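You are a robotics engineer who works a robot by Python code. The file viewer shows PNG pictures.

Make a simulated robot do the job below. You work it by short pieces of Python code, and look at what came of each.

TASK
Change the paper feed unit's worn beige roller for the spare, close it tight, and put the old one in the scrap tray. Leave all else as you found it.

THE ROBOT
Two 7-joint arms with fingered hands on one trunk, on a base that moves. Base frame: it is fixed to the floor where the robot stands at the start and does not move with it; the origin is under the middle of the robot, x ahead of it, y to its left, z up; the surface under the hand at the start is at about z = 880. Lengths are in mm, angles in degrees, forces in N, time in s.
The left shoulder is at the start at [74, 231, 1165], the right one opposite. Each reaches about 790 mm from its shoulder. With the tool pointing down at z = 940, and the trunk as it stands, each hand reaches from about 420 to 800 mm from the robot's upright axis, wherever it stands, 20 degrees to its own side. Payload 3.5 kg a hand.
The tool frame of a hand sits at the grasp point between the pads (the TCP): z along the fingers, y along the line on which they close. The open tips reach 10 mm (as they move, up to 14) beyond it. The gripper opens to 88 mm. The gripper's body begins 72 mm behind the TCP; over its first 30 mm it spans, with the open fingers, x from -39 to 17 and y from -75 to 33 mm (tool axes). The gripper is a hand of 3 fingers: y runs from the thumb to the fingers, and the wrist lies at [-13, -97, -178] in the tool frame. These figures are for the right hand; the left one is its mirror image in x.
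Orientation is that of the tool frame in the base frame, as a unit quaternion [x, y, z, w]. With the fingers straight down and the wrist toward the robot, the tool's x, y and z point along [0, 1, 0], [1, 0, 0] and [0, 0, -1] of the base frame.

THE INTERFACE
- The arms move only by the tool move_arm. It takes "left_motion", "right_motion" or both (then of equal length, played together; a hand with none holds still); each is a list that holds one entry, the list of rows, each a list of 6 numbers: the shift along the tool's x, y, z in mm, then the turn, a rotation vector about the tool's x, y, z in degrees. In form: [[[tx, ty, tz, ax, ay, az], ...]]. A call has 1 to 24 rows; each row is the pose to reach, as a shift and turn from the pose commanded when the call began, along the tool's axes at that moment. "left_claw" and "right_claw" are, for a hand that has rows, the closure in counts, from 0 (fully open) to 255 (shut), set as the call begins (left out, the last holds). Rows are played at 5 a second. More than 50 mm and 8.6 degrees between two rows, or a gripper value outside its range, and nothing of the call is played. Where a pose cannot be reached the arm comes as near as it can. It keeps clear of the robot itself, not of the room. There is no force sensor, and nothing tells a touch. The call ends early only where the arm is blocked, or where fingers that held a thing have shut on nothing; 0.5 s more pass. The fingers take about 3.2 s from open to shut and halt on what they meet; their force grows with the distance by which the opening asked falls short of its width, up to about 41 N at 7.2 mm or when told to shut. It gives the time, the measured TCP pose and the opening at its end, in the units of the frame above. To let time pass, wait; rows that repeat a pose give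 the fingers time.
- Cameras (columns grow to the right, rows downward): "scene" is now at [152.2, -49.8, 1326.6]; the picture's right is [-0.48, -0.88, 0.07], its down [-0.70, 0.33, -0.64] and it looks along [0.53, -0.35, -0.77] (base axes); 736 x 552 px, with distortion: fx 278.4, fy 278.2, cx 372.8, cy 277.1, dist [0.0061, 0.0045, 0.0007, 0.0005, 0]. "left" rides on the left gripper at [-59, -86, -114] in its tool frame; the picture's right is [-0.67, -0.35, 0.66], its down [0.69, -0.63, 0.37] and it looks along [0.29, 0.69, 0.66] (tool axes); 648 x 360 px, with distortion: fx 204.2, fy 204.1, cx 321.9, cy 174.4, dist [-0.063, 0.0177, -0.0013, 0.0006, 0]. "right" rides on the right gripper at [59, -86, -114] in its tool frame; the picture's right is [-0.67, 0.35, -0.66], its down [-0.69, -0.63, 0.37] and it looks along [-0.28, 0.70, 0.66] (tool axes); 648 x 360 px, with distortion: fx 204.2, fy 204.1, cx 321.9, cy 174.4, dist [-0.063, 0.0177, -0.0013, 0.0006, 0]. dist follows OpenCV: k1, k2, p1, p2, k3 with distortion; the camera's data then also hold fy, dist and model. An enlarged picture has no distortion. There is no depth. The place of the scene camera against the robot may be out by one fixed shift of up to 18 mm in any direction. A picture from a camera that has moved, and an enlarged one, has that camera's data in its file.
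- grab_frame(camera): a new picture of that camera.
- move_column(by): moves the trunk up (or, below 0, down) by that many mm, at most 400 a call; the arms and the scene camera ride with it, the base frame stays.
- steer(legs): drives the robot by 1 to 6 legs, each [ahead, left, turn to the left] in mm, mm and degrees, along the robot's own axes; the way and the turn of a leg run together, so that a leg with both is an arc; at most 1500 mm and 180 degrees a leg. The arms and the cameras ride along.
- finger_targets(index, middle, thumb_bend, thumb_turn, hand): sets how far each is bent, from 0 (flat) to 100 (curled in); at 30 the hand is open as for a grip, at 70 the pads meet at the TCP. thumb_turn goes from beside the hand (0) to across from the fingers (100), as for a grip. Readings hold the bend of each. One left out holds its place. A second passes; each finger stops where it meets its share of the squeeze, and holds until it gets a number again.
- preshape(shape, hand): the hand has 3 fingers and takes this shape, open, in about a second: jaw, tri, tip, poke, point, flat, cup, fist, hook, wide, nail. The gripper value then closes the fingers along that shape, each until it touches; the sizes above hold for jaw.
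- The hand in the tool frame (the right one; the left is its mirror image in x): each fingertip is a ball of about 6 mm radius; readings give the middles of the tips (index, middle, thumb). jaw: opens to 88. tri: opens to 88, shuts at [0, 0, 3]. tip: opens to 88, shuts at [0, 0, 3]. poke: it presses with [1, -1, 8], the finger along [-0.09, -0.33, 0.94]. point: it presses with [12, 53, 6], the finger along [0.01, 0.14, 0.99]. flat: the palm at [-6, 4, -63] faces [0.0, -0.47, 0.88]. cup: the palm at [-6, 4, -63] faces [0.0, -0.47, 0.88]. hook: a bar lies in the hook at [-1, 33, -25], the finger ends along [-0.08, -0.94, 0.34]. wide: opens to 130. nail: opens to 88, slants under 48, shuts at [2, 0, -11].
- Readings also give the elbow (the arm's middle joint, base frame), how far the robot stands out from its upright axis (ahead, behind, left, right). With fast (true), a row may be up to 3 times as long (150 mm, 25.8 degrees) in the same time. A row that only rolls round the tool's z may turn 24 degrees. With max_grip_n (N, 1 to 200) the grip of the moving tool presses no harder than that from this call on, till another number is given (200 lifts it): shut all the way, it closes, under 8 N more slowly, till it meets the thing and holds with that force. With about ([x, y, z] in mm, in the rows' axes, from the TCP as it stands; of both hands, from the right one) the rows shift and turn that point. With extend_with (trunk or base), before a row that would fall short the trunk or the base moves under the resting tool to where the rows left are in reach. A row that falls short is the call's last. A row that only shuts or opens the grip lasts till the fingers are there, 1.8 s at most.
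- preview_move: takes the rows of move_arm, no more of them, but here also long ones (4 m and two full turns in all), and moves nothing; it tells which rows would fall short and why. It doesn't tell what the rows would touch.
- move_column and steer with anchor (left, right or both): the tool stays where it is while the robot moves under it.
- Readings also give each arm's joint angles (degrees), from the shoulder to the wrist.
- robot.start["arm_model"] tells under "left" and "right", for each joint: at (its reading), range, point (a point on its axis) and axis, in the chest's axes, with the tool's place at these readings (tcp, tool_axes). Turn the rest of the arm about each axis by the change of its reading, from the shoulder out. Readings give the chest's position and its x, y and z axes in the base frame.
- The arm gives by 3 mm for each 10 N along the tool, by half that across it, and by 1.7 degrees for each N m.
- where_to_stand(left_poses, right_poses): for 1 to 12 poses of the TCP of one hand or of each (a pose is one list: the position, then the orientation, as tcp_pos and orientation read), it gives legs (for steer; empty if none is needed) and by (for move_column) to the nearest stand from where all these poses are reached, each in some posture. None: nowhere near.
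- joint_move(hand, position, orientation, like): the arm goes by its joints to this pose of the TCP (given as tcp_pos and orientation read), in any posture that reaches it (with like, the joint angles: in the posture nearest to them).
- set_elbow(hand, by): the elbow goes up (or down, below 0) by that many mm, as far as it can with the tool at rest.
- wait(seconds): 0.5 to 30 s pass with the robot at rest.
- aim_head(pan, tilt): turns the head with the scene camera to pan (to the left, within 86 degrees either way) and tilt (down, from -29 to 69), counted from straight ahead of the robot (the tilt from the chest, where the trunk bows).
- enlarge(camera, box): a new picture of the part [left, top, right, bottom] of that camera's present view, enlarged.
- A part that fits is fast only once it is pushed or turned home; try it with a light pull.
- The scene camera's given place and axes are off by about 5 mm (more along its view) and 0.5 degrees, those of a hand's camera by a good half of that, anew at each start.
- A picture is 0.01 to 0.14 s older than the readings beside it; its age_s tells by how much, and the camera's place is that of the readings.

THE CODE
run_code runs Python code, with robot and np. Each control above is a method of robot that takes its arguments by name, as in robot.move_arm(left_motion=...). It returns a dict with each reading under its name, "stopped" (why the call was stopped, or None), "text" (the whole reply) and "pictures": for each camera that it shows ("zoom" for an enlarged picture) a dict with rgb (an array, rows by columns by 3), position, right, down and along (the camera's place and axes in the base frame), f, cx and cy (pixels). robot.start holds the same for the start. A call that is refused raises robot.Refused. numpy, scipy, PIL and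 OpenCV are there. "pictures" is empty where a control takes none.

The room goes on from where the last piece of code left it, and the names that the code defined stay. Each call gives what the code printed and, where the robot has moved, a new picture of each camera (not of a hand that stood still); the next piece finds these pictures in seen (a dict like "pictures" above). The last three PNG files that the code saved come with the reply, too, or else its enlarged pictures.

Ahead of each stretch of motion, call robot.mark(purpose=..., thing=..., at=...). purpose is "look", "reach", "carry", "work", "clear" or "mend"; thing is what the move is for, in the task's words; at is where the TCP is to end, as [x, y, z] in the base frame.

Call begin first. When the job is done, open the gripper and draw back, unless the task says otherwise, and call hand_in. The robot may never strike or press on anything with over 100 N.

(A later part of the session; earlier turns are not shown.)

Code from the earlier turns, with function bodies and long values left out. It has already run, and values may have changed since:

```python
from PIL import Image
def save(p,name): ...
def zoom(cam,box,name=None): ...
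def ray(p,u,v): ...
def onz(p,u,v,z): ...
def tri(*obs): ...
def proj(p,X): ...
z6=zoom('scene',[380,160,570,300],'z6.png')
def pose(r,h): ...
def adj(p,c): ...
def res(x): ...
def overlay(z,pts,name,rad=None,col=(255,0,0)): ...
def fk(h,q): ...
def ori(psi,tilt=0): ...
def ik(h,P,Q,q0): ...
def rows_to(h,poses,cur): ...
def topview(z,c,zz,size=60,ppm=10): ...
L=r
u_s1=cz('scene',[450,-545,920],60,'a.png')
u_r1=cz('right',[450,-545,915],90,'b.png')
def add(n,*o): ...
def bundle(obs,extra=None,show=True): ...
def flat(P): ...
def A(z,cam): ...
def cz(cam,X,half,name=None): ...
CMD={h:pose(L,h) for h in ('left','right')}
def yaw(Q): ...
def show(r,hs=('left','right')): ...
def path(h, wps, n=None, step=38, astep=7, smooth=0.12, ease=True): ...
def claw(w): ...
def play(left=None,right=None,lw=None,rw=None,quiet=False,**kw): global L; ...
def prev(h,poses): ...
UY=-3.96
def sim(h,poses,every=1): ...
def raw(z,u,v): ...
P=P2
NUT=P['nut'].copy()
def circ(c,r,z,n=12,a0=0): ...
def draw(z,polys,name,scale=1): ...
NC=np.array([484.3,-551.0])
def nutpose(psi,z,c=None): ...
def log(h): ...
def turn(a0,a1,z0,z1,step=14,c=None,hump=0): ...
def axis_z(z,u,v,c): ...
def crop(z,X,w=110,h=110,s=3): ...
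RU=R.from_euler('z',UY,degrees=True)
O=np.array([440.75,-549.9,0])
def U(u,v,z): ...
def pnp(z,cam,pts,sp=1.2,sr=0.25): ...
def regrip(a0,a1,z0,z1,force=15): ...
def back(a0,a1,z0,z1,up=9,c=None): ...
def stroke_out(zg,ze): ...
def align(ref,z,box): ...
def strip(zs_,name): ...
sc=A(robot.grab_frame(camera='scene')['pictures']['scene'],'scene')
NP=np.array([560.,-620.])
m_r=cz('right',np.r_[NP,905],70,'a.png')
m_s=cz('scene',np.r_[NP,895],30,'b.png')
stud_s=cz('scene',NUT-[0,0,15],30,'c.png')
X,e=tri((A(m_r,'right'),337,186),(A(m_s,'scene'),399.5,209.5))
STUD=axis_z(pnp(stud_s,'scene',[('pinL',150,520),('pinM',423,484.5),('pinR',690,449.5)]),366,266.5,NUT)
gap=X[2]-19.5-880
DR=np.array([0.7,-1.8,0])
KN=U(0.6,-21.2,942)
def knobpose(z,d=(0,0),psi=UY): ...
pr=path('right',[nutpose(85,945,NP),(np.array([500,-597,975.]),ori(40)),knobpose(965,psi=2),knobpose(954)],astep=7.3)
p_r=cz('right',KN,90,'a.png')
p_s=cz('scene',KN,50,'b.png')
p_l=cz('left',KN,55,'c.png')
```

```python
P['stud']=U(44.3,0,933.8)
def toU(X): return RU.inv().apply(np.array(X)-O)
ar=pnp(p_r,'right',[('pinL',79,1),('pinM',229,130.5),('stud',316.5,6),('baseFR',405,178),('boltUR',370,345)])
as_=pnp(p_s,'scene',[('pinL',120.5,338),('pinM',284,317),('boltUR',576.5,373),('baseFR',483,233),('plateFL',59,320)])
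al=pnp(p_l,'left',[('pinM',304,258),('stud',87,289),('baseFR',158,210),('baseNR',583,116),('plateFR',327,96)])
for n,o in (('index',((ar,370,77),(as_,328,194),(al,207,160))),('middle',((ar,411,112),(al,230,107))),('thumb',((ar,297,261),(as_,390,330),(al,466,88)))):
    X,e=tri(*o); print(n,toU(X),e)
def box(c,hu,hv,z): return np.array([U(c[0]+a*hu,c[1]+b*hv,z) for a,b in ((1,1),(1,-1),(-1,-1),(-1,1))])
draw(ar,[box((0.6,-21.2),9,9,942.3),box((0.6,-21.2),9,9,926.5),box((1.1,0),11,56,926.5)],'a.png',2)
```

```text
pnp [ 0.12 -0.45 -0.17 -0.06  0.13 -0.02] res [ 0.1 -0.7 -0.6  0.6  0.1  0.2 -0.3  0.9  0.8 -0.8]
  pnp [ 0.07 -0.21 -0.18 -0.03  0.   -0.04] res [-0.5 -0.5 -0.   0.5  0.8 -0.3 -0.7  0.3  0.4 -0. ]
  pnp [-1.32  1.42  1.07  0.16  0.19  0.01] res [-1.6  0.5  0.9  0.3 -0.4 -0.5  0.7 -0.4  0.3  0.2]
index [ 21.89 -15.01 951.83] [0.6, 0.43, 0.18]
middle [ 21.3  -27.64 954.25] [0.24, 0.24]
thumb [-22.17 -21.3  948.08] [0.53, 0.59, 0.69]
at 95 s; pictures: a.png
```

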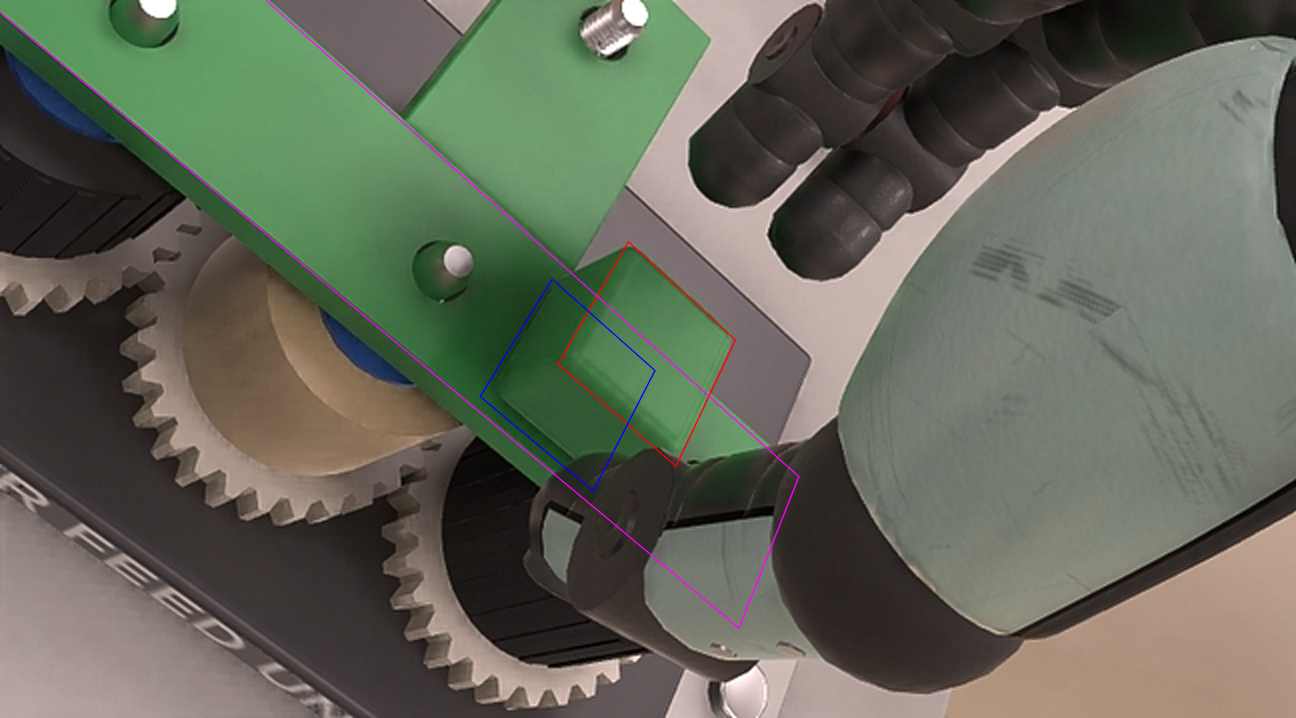

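```python
KD=np.array([1.1,0.4])
play(right=path('right',[knobpose(939,KD)],n=3),quiet=True)
play(right=[CMD['right']],rw=0,max_grip_n=14); log('right')
PC=U(15,10,926)
p_r1=cz('right',PC,100,'a.png'); p_s1=cz('scene',KN,50,'b.png'); p_l1=cz('left',PC,75,'c.png')
```

```text
t 97.8 stopped None chest [-17.2, -413.7, 1142.4]
right [ 441.5 -567.9  940.5] cmd [ 440.44 -566.7   939.  ] yaw -4.0 z [0.003, 0.003, -1.0] w 14.6 [[5.3, 11.4, 2.6], [-9.4, 13.5, 3.2], [0.3, -12.3, 1.8]] [90.7, 65.1, -83.8, 127.6, 77.5, -91.2, 121.5] [267.8, -846.3, 1189.2]
>> right joints allow a turn about the tool's z of: [40.0, -150.0]
 cam in read tool [  58.47  -87.83 -113.67] in cmd tool [  57.03  -86.98 -115.1 ]
at 98 s; pictures: scene, right, a.png, b.png, c.png
```

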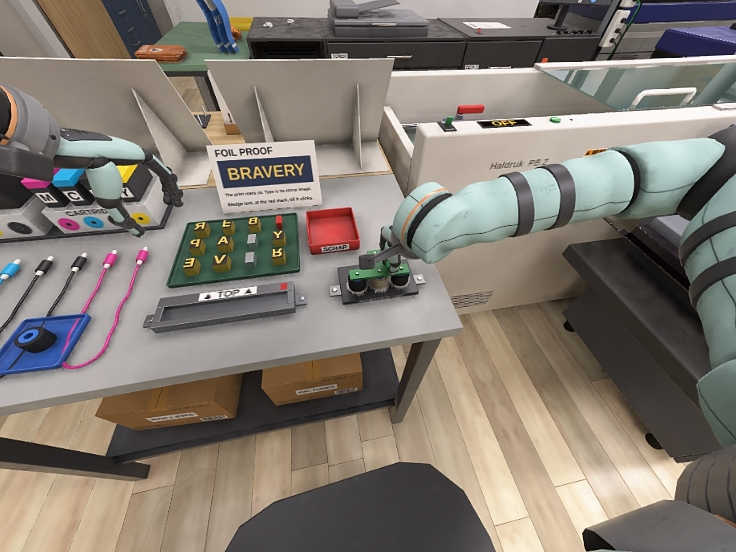

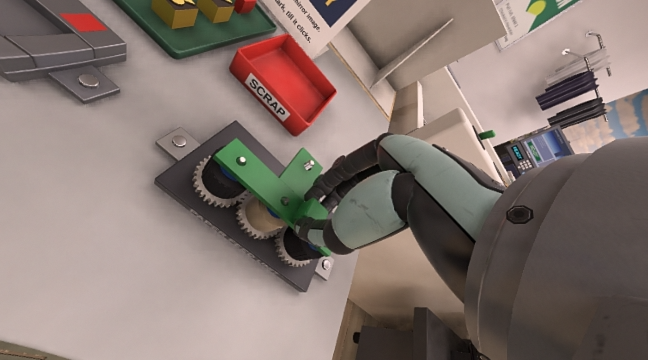

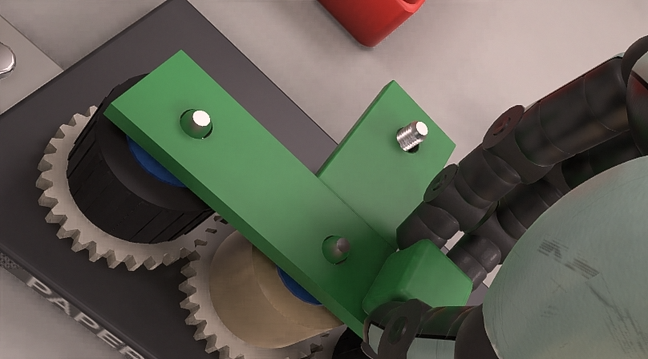

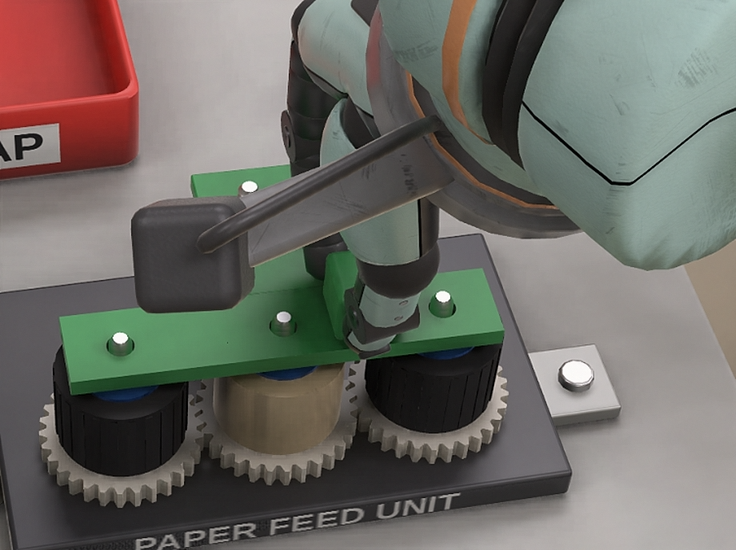

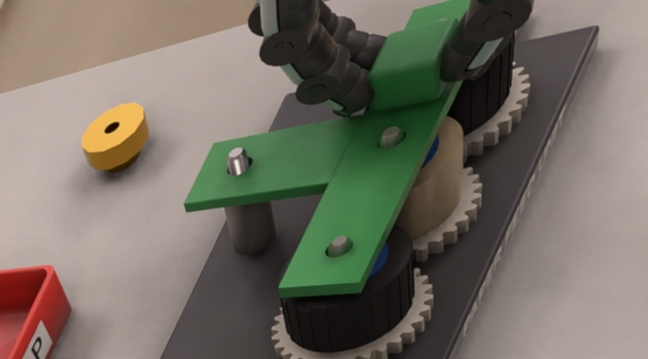

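```python
robot.mark(purpose='work',thing='top plate of the paper feed unit',at=list(knobpose(957,KD)[0]))
play(right=[knobpose(z,KD) for z in (940.5,943,946,949,952,955,957)]); log('right')
p_r2=cz('right',PC+[0,0,10],100,'a.png'); p_s2=cz('scene',KN,50,'b.png'); p_l2=cz('left',PC+[0,0,8],75,'c.png')
```

```text
t 99.7 stopped None chest [-17.3, -413.8, 1142.4]
right [ 441.4 -568.2  959.3] cmd [ 440.44 -566.7   957.  ] yaw -4.0 z [0.003, 0.003, -1.0] w 13.6 [[6.4, 12.0, 3.1], [-10.0, 12.3, 2.5], [0.3, -12.3, 1.8]] [92.9, 66.2, -82.7, 127.8, 81.2, -91.9, 120.5] [263.7, -845.7, 1197.7]
>> right joints allow a turn about the tool's z of: [40.0, -150.0]
 cam in read tool [  59.09  -86.16 -114.76] in cmd tool [  57.34  -85.4  -117.  ]
at 100 s; pictures: scene, right, a.png, b.png, c.png
```

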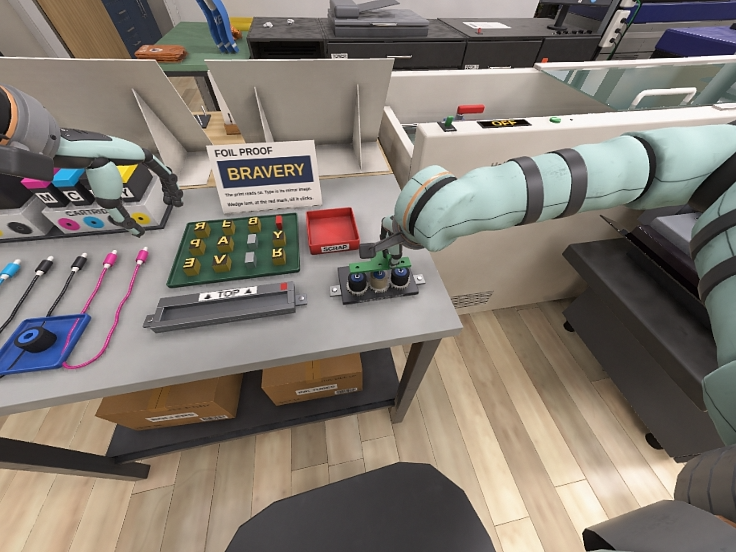

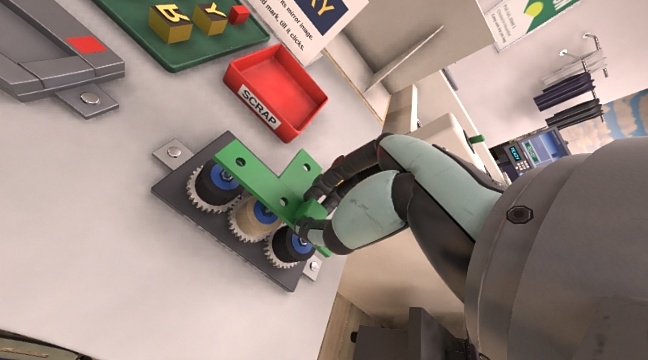

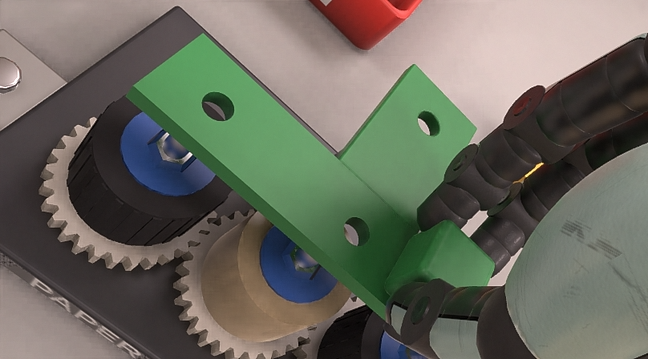

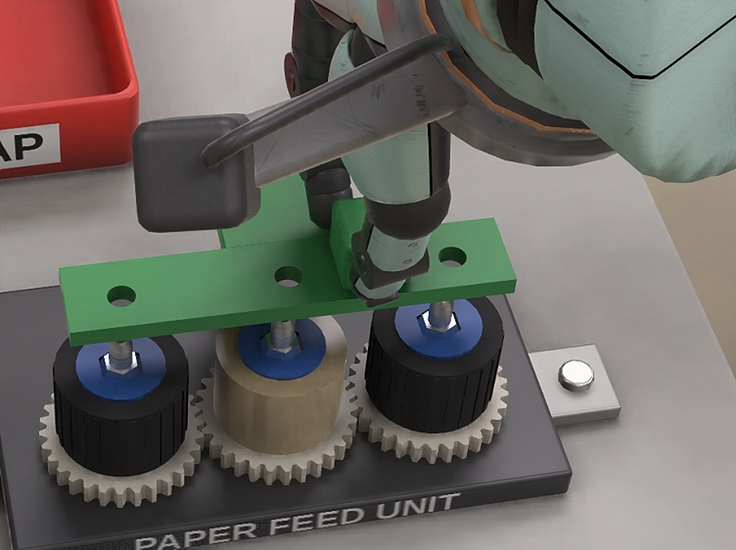

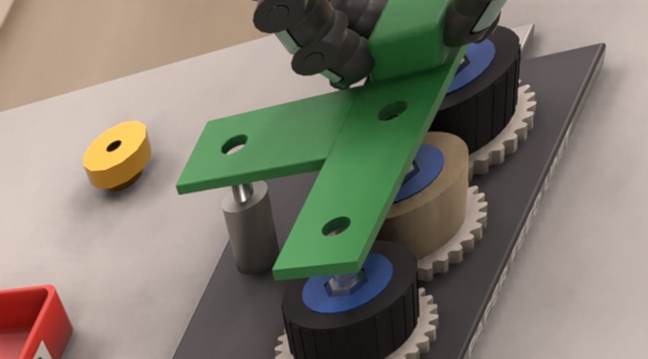

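```python
GL=np.array([1.2,0.3,0]); SC=U(0,0,0)[:2]-np.array([0.5,-1.0])
def rollpose(psi,z,c):
    Q=ori(psi); return (np.r_[c[:2],z]-Q.apply(GL),Q)
RW=(np.array([520,-695,965.]),ori(75))
pr=path('right',[(np.array([465,-625,975.]),ori(18)),RW],n=16)
pl=path('left',[(np.array([450,-450,1030.]),ori(-16)),rollpose(-10,985,SC),rollpose(-10,945,SC)],n=14)
pl=[CMD['left']]*3+pl; pr=pr+[pr[-1]]
r=robot.preview_move(left_motion=[rows_to('left',pl,CMD['left'])],right_motion=[rows_to('right',pr,CMD['right'])]); print(r['text'])
if 'short' not in r['text']:
    robot.mark(purpose='reach',thing='worn beige roller',at=[SC[0],SC[1],912])
    play(left=pl,right=pr,lw=48); log('left')
    SM=U(0,0,920)
    o_r=cz('right',SM,65,'a.png'); o_l=cz('left',SM,90,'b.png'); o_s=cz('scene',SM,50,'c.png')
```

```text
every row is in reach
left fingertips at the last pose, as now bent (base frame): [[468.0, -560.0, 943.0], [470.0, -546.0, 944.0], [407.0, -544.0, 944.0]]
right fingertips at the last pose, as now bent (base frame): [[518.0, -683.0, 964.0], [534.0, -687.0, 964.0], [517.0, -709.0, 965.0]]
t 104.2 stopped None chest [-17.3, -415.5, 1141.1]
left [ 437.4 -548.9  946.5] cmd [ 439.75 -550.03  945.  ] yaw -10.4 z [-0.0, -0.003, -1.0] w 49.1 [[-5.2, 29.6, 4.1], [9.1, 29.9, 3.1], [-0.2, -31.5, 3.3]] [110.2, 17.6, -90.1, 92.3, -143.4, 86.4, -108.5] [335.2, -240.1, 1205.4]
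right [ 518.9 -697.4  966.9] cmd [ 520. -695.  965.] yaw 74.6 z [0.002, -0.0, -1.0] w 14.4 [[3.4, 12.1, 3.0], [-8.7, 12.0, 2.1], [0.3, -12.3, 1.8]] [76.5, 72.3, -64.6, 80.3, 144.5, -77.2, -36.0] [228.8, -879.8, 1157.7]
>> left joints allow a turn about the tool's z of: [50.0, -50.0]
>> right joints allow a turn about the tool's z of: [180.0, -50.0]
 cam in read tool [ -58.58  -87.6  -114.36] in cmd tool [ -56.96  -90.53 -116.  ]
at 104 s; pictures: scene, right, left, a.png, b.png, c.png
```

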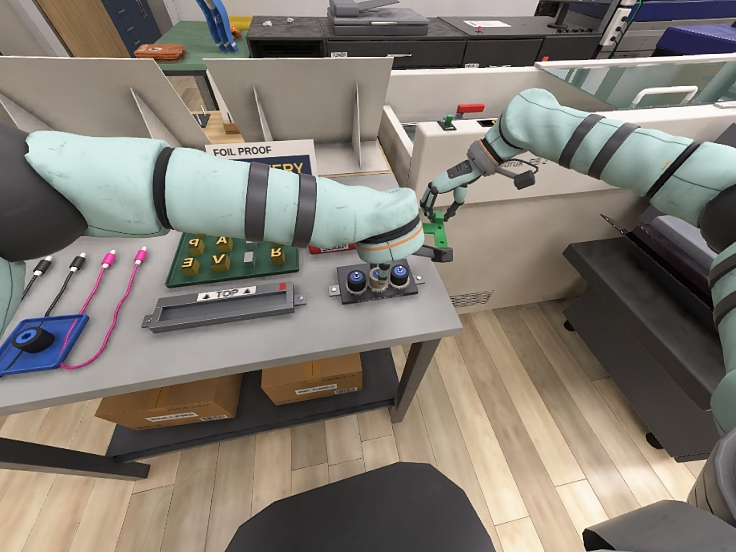

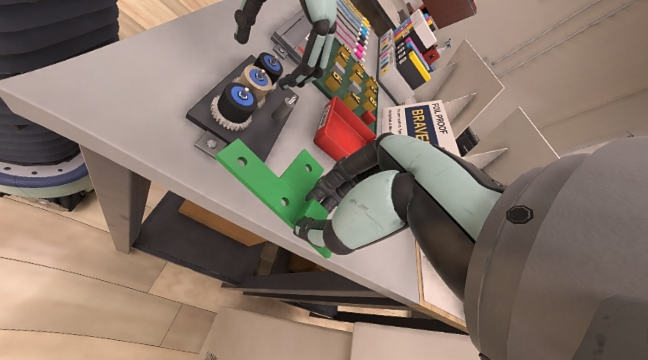

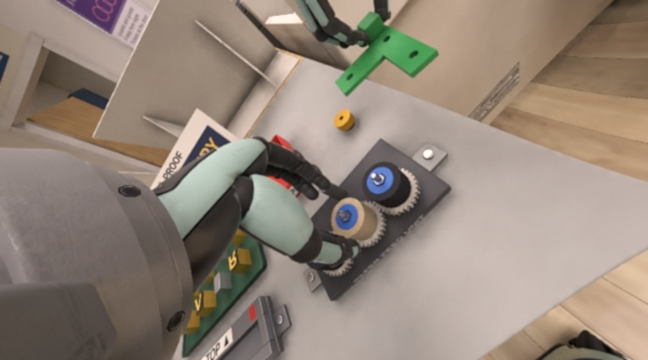

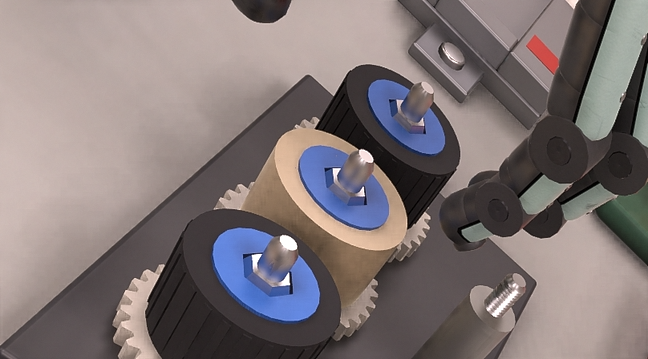

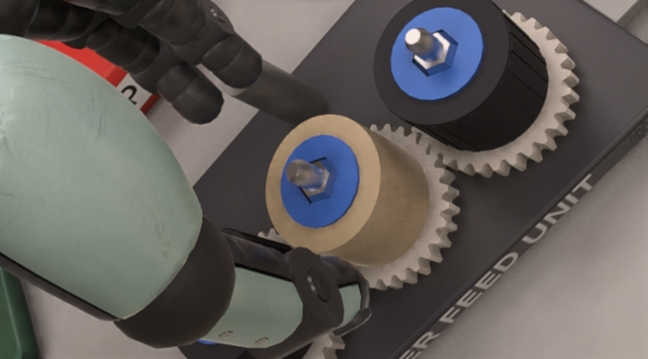

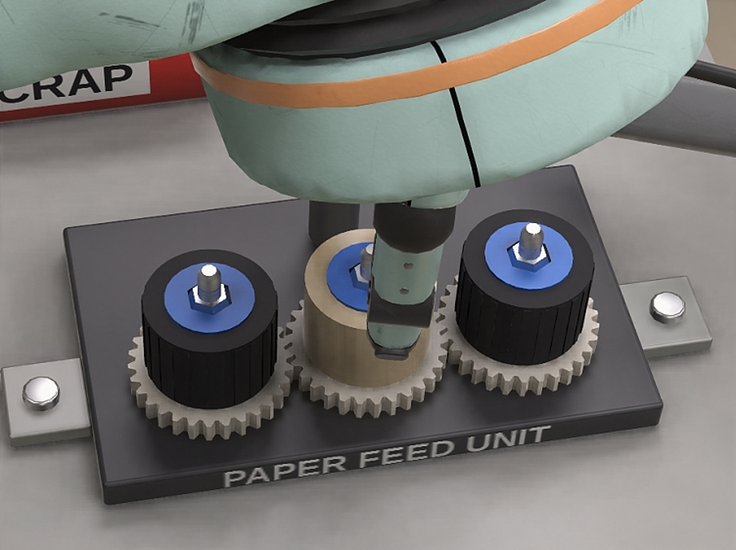

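```python
ar=pnp(o_r,'right',[('pinL',426,87),('pinM',365.5,157),('pinR',288,243),('stud',518,280),('bolt',453,55),('baseNL',309,75)])
as_=pnp(o_s,'scene',[('pinL',208,270.5),('pinR',532.5,229),('boltUR',667,305),('bolt',41,392),('baseFL',64,228),('baseFR',574,165)])
al=pnp(o_l,'left',[('pinM',293,170),('pinR',413,36.5),('baseNR',647.5,68)][:2])
for n,o in (('index',((ar,463,216),(al,236,60))),('thumb',((ar,262,-4),(as_,394,328),(al,334,290)))):
    X,e=tri(*o); print(n,toU(X),e)
print('hub top',toU(tri((ar,344.5,187.5),(al,320,181))[0]),toU(tri((ar,266,275),(al,436.5,53),(as_,529,257))[0]))
def onv(a,u,v,vv):
    o,d=ray(a,u,v); o=toU(o); d=RU.inv().apply(d); return o+d*(vv-o[1])/d[1]
print('dip joint',onv(ar,498,210,-14),'pip',onv(ar,560,150,-15),'nail',onv(ar,465,248,-9), onv(ar,505,238,-9))
ZH=920.3
Image.fromarray(np.hstack([topview(ar,U(0,0,0),ZH,40,14),topview(al,U(0,0,0),ZH,40,14)])).save('a.png')
draw(as_,[circ(U(0,42.2,0),17,919.3,36),circ(U(0,42.2,0),17,895.5,36),circ(U(0,42.2,0),11.5,920.3,36)],'b.png')
```

```text
pnp [ 15.21 -16.58 -13.27  -5.09  -3.91  -0.3 ] res [  5.3 -18.3   1.3  -6.    1.8  10.6   1.7 -11.3 -23.1  59.7  11.3 -30.4]
  pnp [ 0.39 -0.16 -0.31 -0.   -0.02  0.04] res [ 0.1  0.1  0.3  0.5  1.1 -0.2 -0.5 -1.   0.2  0.7 -1.2 -0. ]
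  pnp [-0.02 -1.18 -1.42  0.13  0.01  0.05] res [-0.6  0.3  0.6 -0.4]
index [ 25.53  -9.43 943.31] [0.43, 0.43]
thumb [-34.31   2.91 942.59] [0.8, 0.46, 0.36]
hub top [  0.12  -0.12 918.34] [ -1.29 -42.3  921.27]
dip joint [ 30.28 -14.   954.54] pip [ 32.49 -15.   977.95] nail [ 30.12  -9.   935.18] [ 35.82  -9.   945.64]
at 104 s; pictures: a.png, b.png
```

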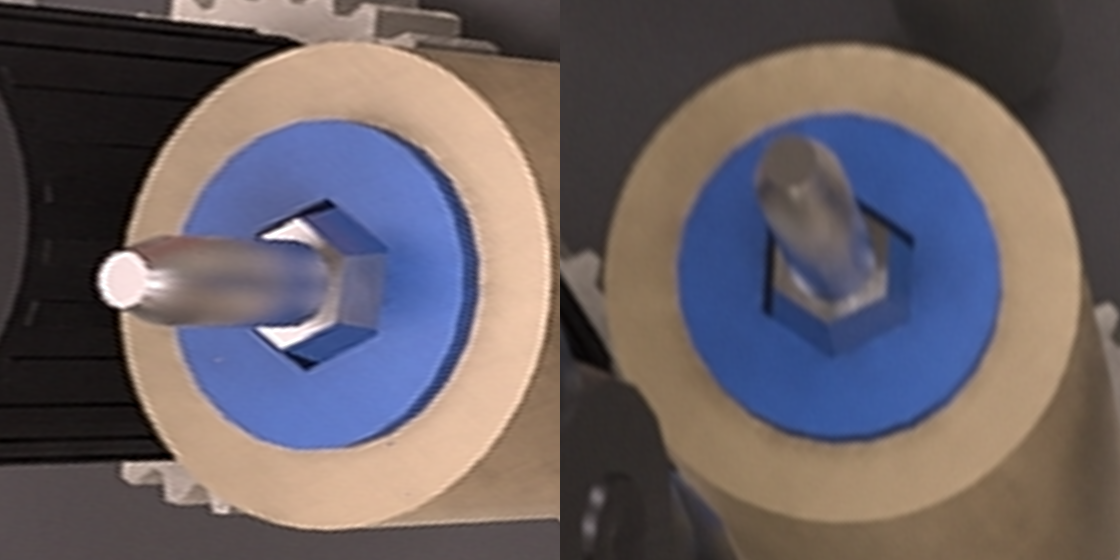

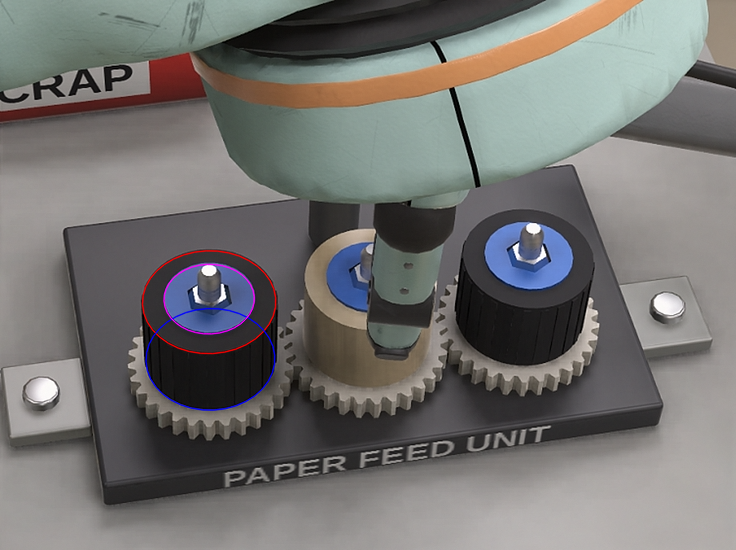

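```python
ar=pnp(o_r,'right',[('pinL',426,87),('pinM',365.5,157),('pinR',288,243),('stud',518,280),('boltR',453,55),('baseNL',309,75)])
for n,o in (('index',((ar,463,216),(al,236,60))),('thumb',((ar,262,-4),(as_,394,328),(al,334,290)))):
    X,e=tri(*o); print(n,toU(X),e,'in cmd tool',CMD['left'][1].inv().apply(X-CMD['left'][0]))
print(L['left_fingertips'])
print('hub top',toU(tri((ar,344.5,187.5),(al,320,181))[0]),toU(tri((ar,266,275),(al,436.5,53),(as_,529,257))[0]))
print('dip joint',onv(ar,498,210,-14),'pip',onv(ar,560,150,-15),'nail',onv(ar,465,248,-8), onv(ar,505,238,-8))
print('post top',toU(axis_z(ar,493,308,NUT)))
draw(ar,[circ(U(44.3,0,0),7,922.5,36),circ(U(0,0,0),6,920.3,6,-5),circ(U(0,0,0),17,919.3,36)],'a.png',2)
for ps in (-30,-36,24):
    print(ps); prev('left',[rollpose(ps,945,SC),rollpose(ps,912,SC),rollpose(ps,970,SC),([615,-485,930],ori(ps))])
for ps in (-40,-10,20,50):
    print(ps); prev('left',[([600,-480,1000],ori(-20)),([458,12,1000],ori(ps)),([458,12,900],ori(ps))])
```

```text
pnp [-1.54  1.96 -2.82  0.19 -0.37  0.35] res [ 0.9  0.7 -0.6 -1.3  0.   1.2  0.   0.2  1.3  0.9 -1.5 -1.6]
index [ 24.78  -9.65 943.92] [0.5, 0.5] in cmd tool [-6.69 26.62  1.08]
thumb [-34.21   2.82 942.18] [0.46, 0.34, 0.27] in cmd tool [ -0.49 -33.35   2.82]
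[[-5.2, 29.6, 4.1], [9.1, 29.9, 3.1], [-0.2, -31.5, 3.3]]
hub top [ -0.26  -0.07 920.15] [ -0.2  -42.3  920.22]
dip joint [ 29.32 -14.   953.71] pip [ 31.24 -15.   975.23] nail [ 29.32  -8.   935.95] [ 34.77  -8.   945.63]
post top [ 44.35   0.17 922.  ]
-30
every row is in reach
left fingertips at the last pose, as now bent (base frame): [[637.0, -504.0, 928.0], [644.0, -492.0, 929.0], [586.0, -469.0, 929.0]]
-36
every row is in reach
left fingertips at the last pose, as now bent (base frame): [[635.0, -507.0, 928.0], [643.0, -495.0, 929.0], [588.0, -467.0, 929.0]]
24
every row is in reach
left fingertips at the last pose, as now bent (base frame): [[643.0, -477.0, 928.0], [637.0, -464.0, 929.0], [585.0, -497.0, 929.0]]
-40
left hand would fall short: row 2, 3 (row 2: joint 7 at its end (1 is at the shoulder); short by 184.0 mm and 9.0 degrees; another posture of the arm reaches the last pose; with extend_with the robot looks for a place from which the rows are in reach)
left fingertips at the last pose, as now bent (base frame): [[477.0, -11.0, 898.0], [486.0, 0.0, 899.0], [434.0, 33.0, 899.0]]
-10
left hand would fall short: row 2 (row 2: joint 7 at its end (1 is at the shoulder); short by 28.0 mm and 0.0 degrees; another posture of the arm reaches the last pose; with extend_with the robot looks for a place from which the rows are in reach)
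left fingertips at the last pose, as now bent (base frame): [[486.0, 2.0, 898.0], [489.0, 16.0, 899.0], [427.0, 18.0, 899.0]]
20
every row is in reach
left fingertips at the last pose, as now bent (base frame): [[487.0, 18.0, 898.0], [483.0, 31.0, 899.0], [428.0, 2.0, 899.0]]
50
every row is in reach
left fingertips at the last pose, as now bent (base frame): [[481.0, 32.0, 898.0], [470.0, 41.0, 899.0], [438.0, -11.0, 899.0]]
at 104 s; pictures: scene, a.png
```

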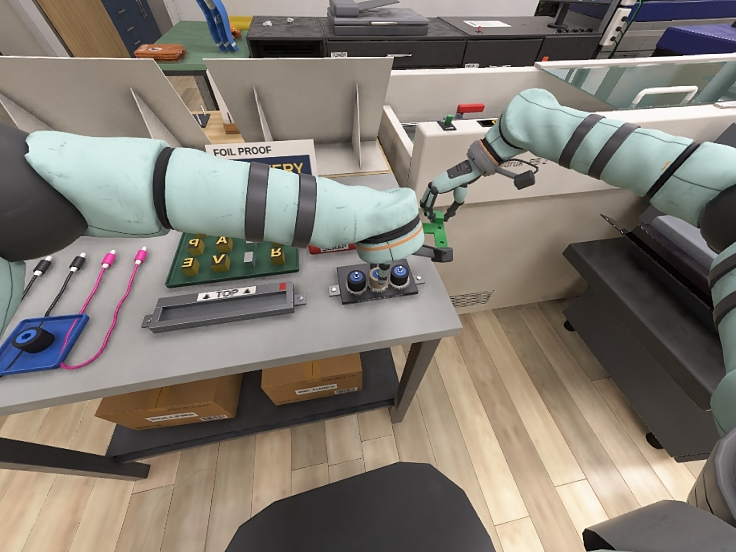

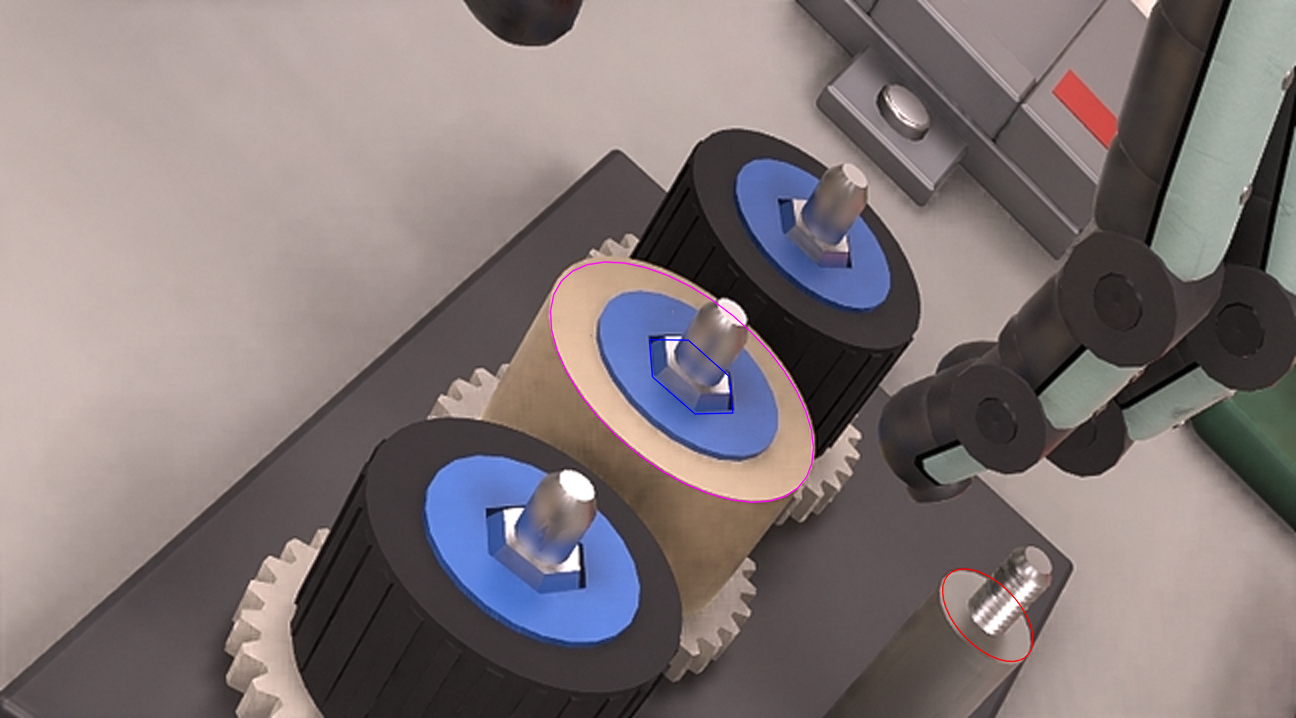

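```python
DL=np.array([-2.5,-0.5,1.5]); SC=(U(0,0,0)-DL)[:2]
prev('left',[rollpose(-40,945,SC),rollpose(-40,912,SC),rollpose(-45,912,SC),rollpose(-45,975,SC)])
play(left=path('left',[rollpose(-36,941,SC),rollpose(-40,932,SC)],astep=6.5,step=10),lw=44); log('left')
o_r=cz('right',SM,65,'a.png'); o_l=cz('left',SM,110,'b.png'); o_s=cz('scene',SM,50,'c.png')
```

```text
every row is in reach
left fingertips at the last pose, as now bent (base frame): [[458.0, -574.0, 973.0], [468.0, -564.0, 974.0], [418.0, -528.0, 974.0]]
t 105.9 stopped None chest [-17.2, -415.4, 1141.1]
left [ 440.2 -548.8  934.3] cmd [ 442.25 -550.13  932.  ] yaw -40.0 z [0.005, 0.003, -1.0] w 43.7 [[-4.2, 28.4, 2.9], [8.7, 28.5, 2.4], [0.2, -29.5, 2.6]] [104.1, 23.9, -88.5, 94.1, -136.4, 64.0, -131.4] [340.7, -201.0, 1188.7]
>> left joints allow a turn about the tool's z of: [20.0, -80.0]
 cam in read tool [ -59.09  -85.51 -113.84] in cmd tool [ -59.94  -88.27 -115.6 ]
at 106 s; pictures: scene, left, a.png, b.png, c.png
```

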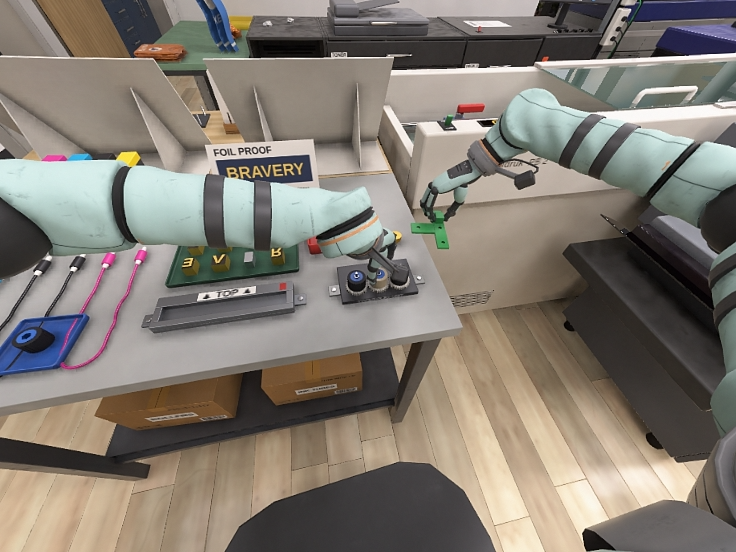

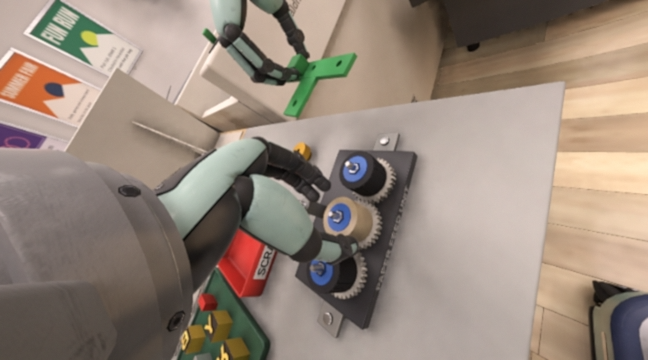

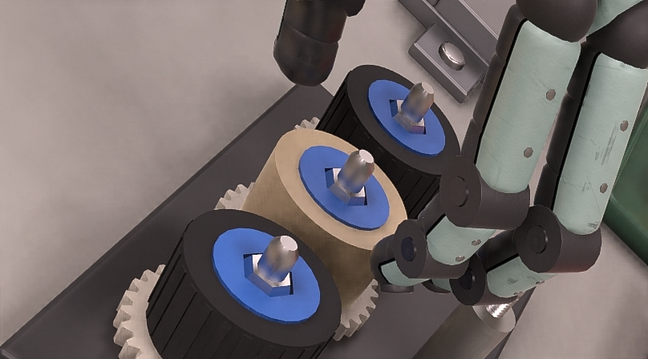

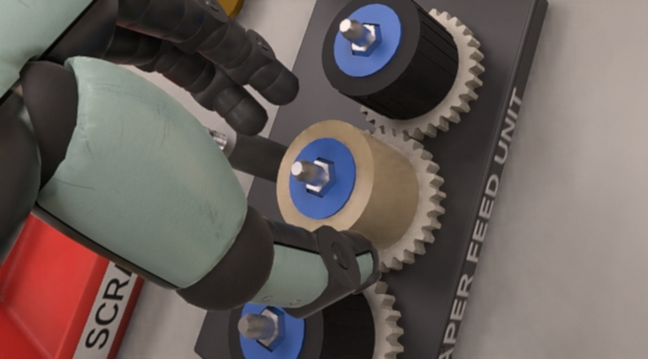

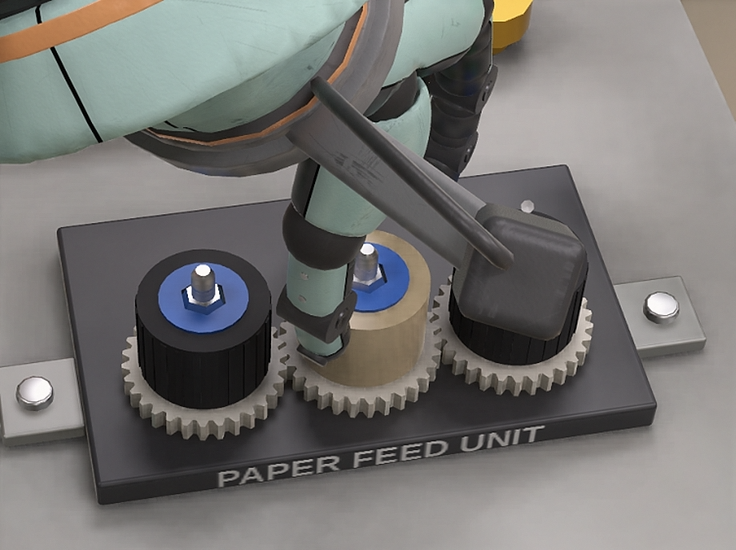

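```python
ar=pnp(o_r,'right',[('pinL',426,87),('pinM',365.5,157),('pinR',288,243),('boltR',453,55)])
as_=pnp(o_s,'scene',[('pinL',202,270.5),('boltUR',661,305),('bolt',35,392),('baseFL',58,228),('baseFR',568,165)])
al=pnp(o_l,'left',[('pinM',296.5,168.5),('pinR',345,25),('pinL',245,325)])
Qc=CMD['left'][1]; ok=True; T=[]
for n,o in (('index',((ar,396,262),(al,277,84))),('thumb',((ar,304,56),(as_,324,335),(al,350,259)))):
    X,e=tri(*o); t=Qc.inv().apply(X-U(0,0,932)); T.append(t); print(n,toU(X),e,'rel shaft, tool axes',t)
mid=(T[0]+T[1])/2; err=mid[:2]-np.array([-3.7,-0.6]); print('err',err)
if np.abs(err).max()<2.5:
    SC=SC-Qc.apply([err[0],err[1],0])[:2]*0.7; print(SC)
    play(left=path('left',[rollpose(-40,913,SC)],n=4),quiet=True)
    o_l0=cz('left',SM,80,'c.png')
    play(left=[CMD['left']],lw=0,max_grip_n=12); log('left')
    o_r1=cz('right',SM,65,'a.png'); o_l1=cz('left',SM,80,'b.png')
```

```text
pnp [-2.53  1.11 -2.27  0.15 -0.06  0.14] res [ 0.9  0.3 -0.8 -1.6 -0.4  1.2  0.4  0. ]
  pnp [ 0.29 -0.36 -0.23 -0.02 -0.02  0.03] res [ 0.3  0.2  1.2 -0.  -0.5 -1.   0.1  0.7 -1.1  0.1]
  pnp [ 0.02 -1.06 -1.44  0.06  0.05  0.27] res [ 0.9 -0.5  0.2  0.  -1.   0.3]
index [ 19.03 -21.79 930.2 ] [0.21, 0.21] rel shaft, tool axes [-6.43 28.21  1.8 ]
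thumb [-23.85  15.94 929.57] [0.19, 0.29, 0.16] rel shaft, tool axes [ -1.14 -28.66   2.43]
err [-0.08  0.37]
[ 443.09 -549.19]
t 108.5 stopped None chest [-17.6, -415.5, 1141.1]
left [ 441.6 -549.   915.4] cmd [ 442.09 -549.92  913.  ] yaw -40.0 z [0.004, 0.002, -1.0] w 26.4 [[-4.7, 19.2, 2.7], [9.9, 19.2, 3.3], [0.2, -20.8, 2.2]] [102.4, 22.7, -89.7, 93.2, -138.5, 62.9, -129.9] [345.1, -201.0, 1176.4]
>> left joints allow a turn about the tool's z of: [30.0, -80.0]
 cam in read tool [ -61.42  -84.87 -113.87] in cmd tool [ -61.37  -86.08 -115.9 ]
at 109 s; pictures: scene, left, c.png, a.png, b.png
```

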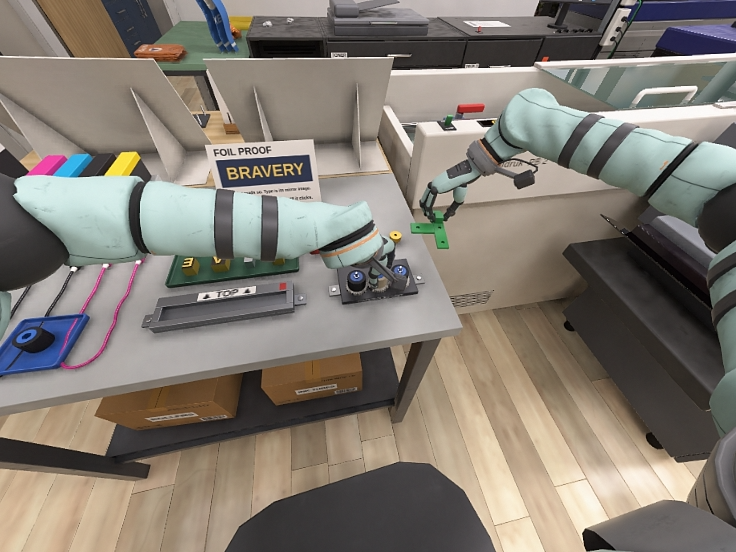

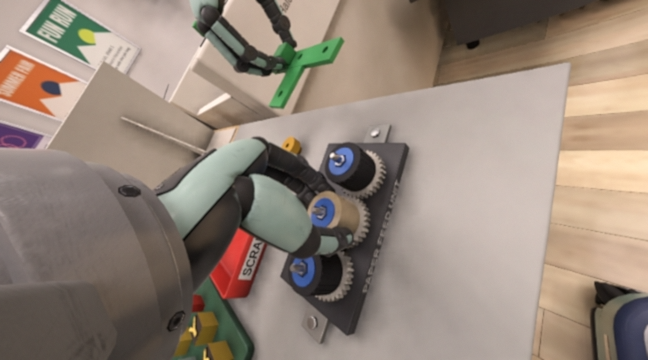

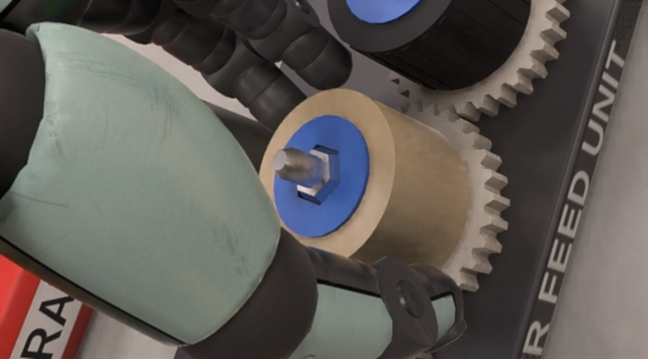

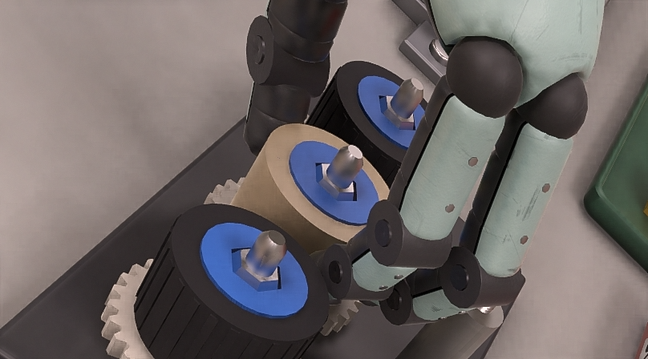

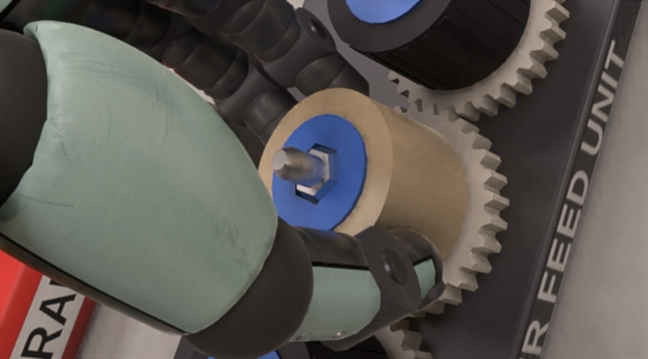

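```python
robot.mark(purpose='work',thing='worn beige roller',at=list(rollpose(-40,958,SC)[0]))
play(left=[rollpose(-40,z,SC) for z in (915,919,925,932,940,948,955,958)]); log('left')
o_r2=cz('right',SM+[0,0,15],80,'a.png'); o_l2=cz('left',SM+[0,0,25],80,'b.png'); o_s2=cz('scene',SM,50,'c.png')
```

```text
t 110.5 stopped None chest [-17.3, -415.3, 1141.1]
left [ 440.2 -549.2  959.9] cmd [ 442.09 -549.92  958.  ] yaw -40.0 z [0.004, 0.002, -1.0] w 25.5 [[-5.2, 18.3, 4.5], [9.6, 18.9, 3.4], [0.2, -20.8, 2.2]] [107.0, 25.3, -87.4, 94.7, -132.9, 65.0, -133.1] [341.5, -196.7, 1204.5]
>> left joints allow a turn about the tool's z of: [20.0, -80.0]
 cam in read tool [ -58.33  -85.24 -114.36] in cmd tool [ -59.34  -87.39 -115.9 ]
at 110 s; pictures: scene, left, a.png, b.png, c.png
```

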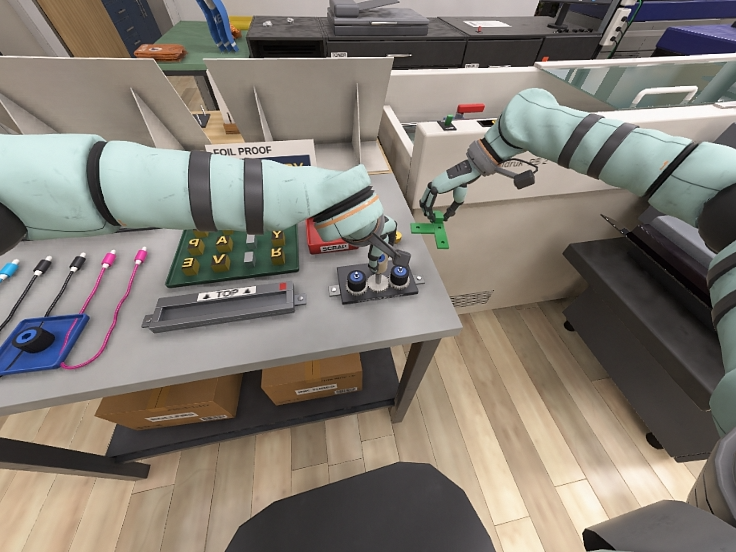

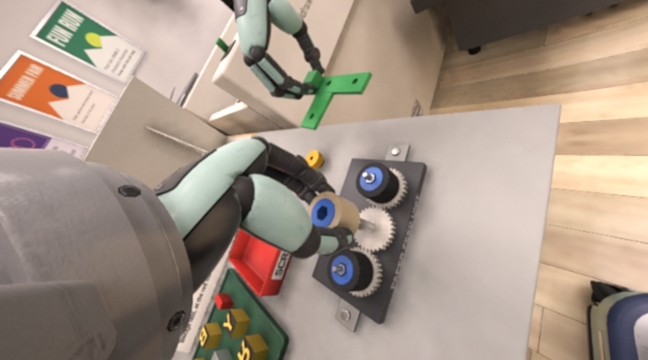

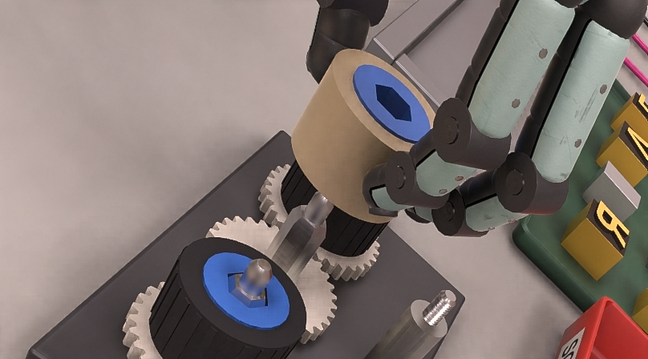

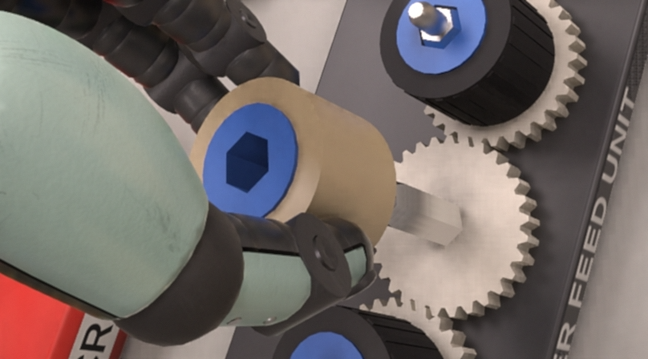

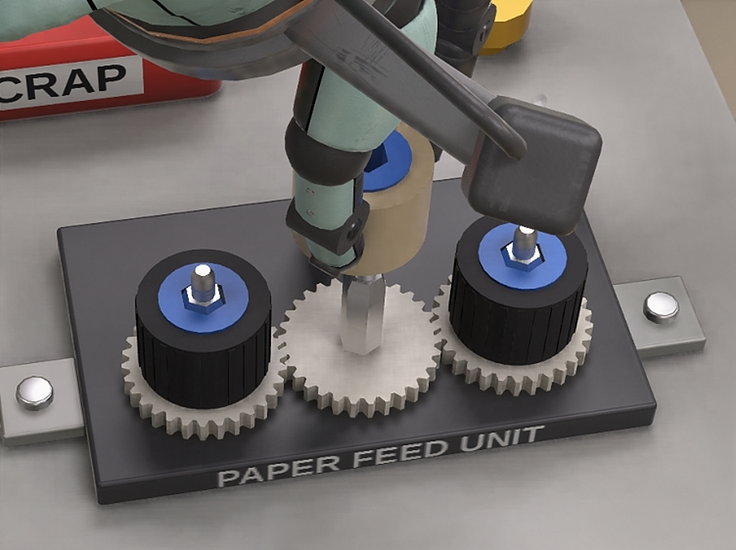

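```python
a6=A(z6,'scene'); C=[]
for p0,p1 in (((64,108),(306,211)),((196,82),(351,208)),((293,175),(359,240)),((152,210),(308,245))):
    X,e=tri((a6,*p0),(sc,*p1)); C.append(X); print(X,e)
TC=np.mean(C,0); print(TC)
tc=(TC-DL)[:2]
# roller bottom = cmd z - 18.5 ; tray floor about 883
robot.mark(purpose='carry',thing='worn beige roller',at=list(rollpose(-30,902,tc)[0]))
play(left=path('left',[rollpose(-38,975,SC+(tc-SC)*0.2),rollpose(-32,965,SC+(tc-SC)*0.9),rollpose(-30,935,tc),rollpose(-30,906,tc)],step=30))
t_l=cz('left',np.r_[TC[:2],900],130,'a.png'); t_s=cz('scene',np.r_[TC[:2],895],45,'b.png'); t_r=cz('right',np.r_[TC[:2],900],60,'c.png')
```

```text
[ 678.98 -437.33  907.62] [0.38, 0.38]
[ 671.05 -544.32  906.05] [1.27, 1.27]
[ 552.95 -536.56  908.37] [0.55, 0.55]
[ 559.77 -428.39  909.53] [0.16, 0.16]
[ 615.69 -486.65  907.89]
t 113.8 stopped None chest [-16.7, -416.0, 1142.3]
left [ 615.3 -488.6  908.6] cmd [ 617.33 -487.04  906.  ] yaw -30.3 z [0.002, 0.001, -1.0] w 26.7 [[-5.3, 18.3, 3.4], [9.1, 19.1, 3.6], [0.2, -20.8, 2.2]] [97.1, 17.8, -86.1, 51.9, -116.7, 53.0, -161.3] [339.4, -218.1, 1142.9]
>> left joints allow a turn about the tool's z of: [0.0, -50.0]
at 114 s; pictures: scene, left, a.png, b.png, c.png
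```

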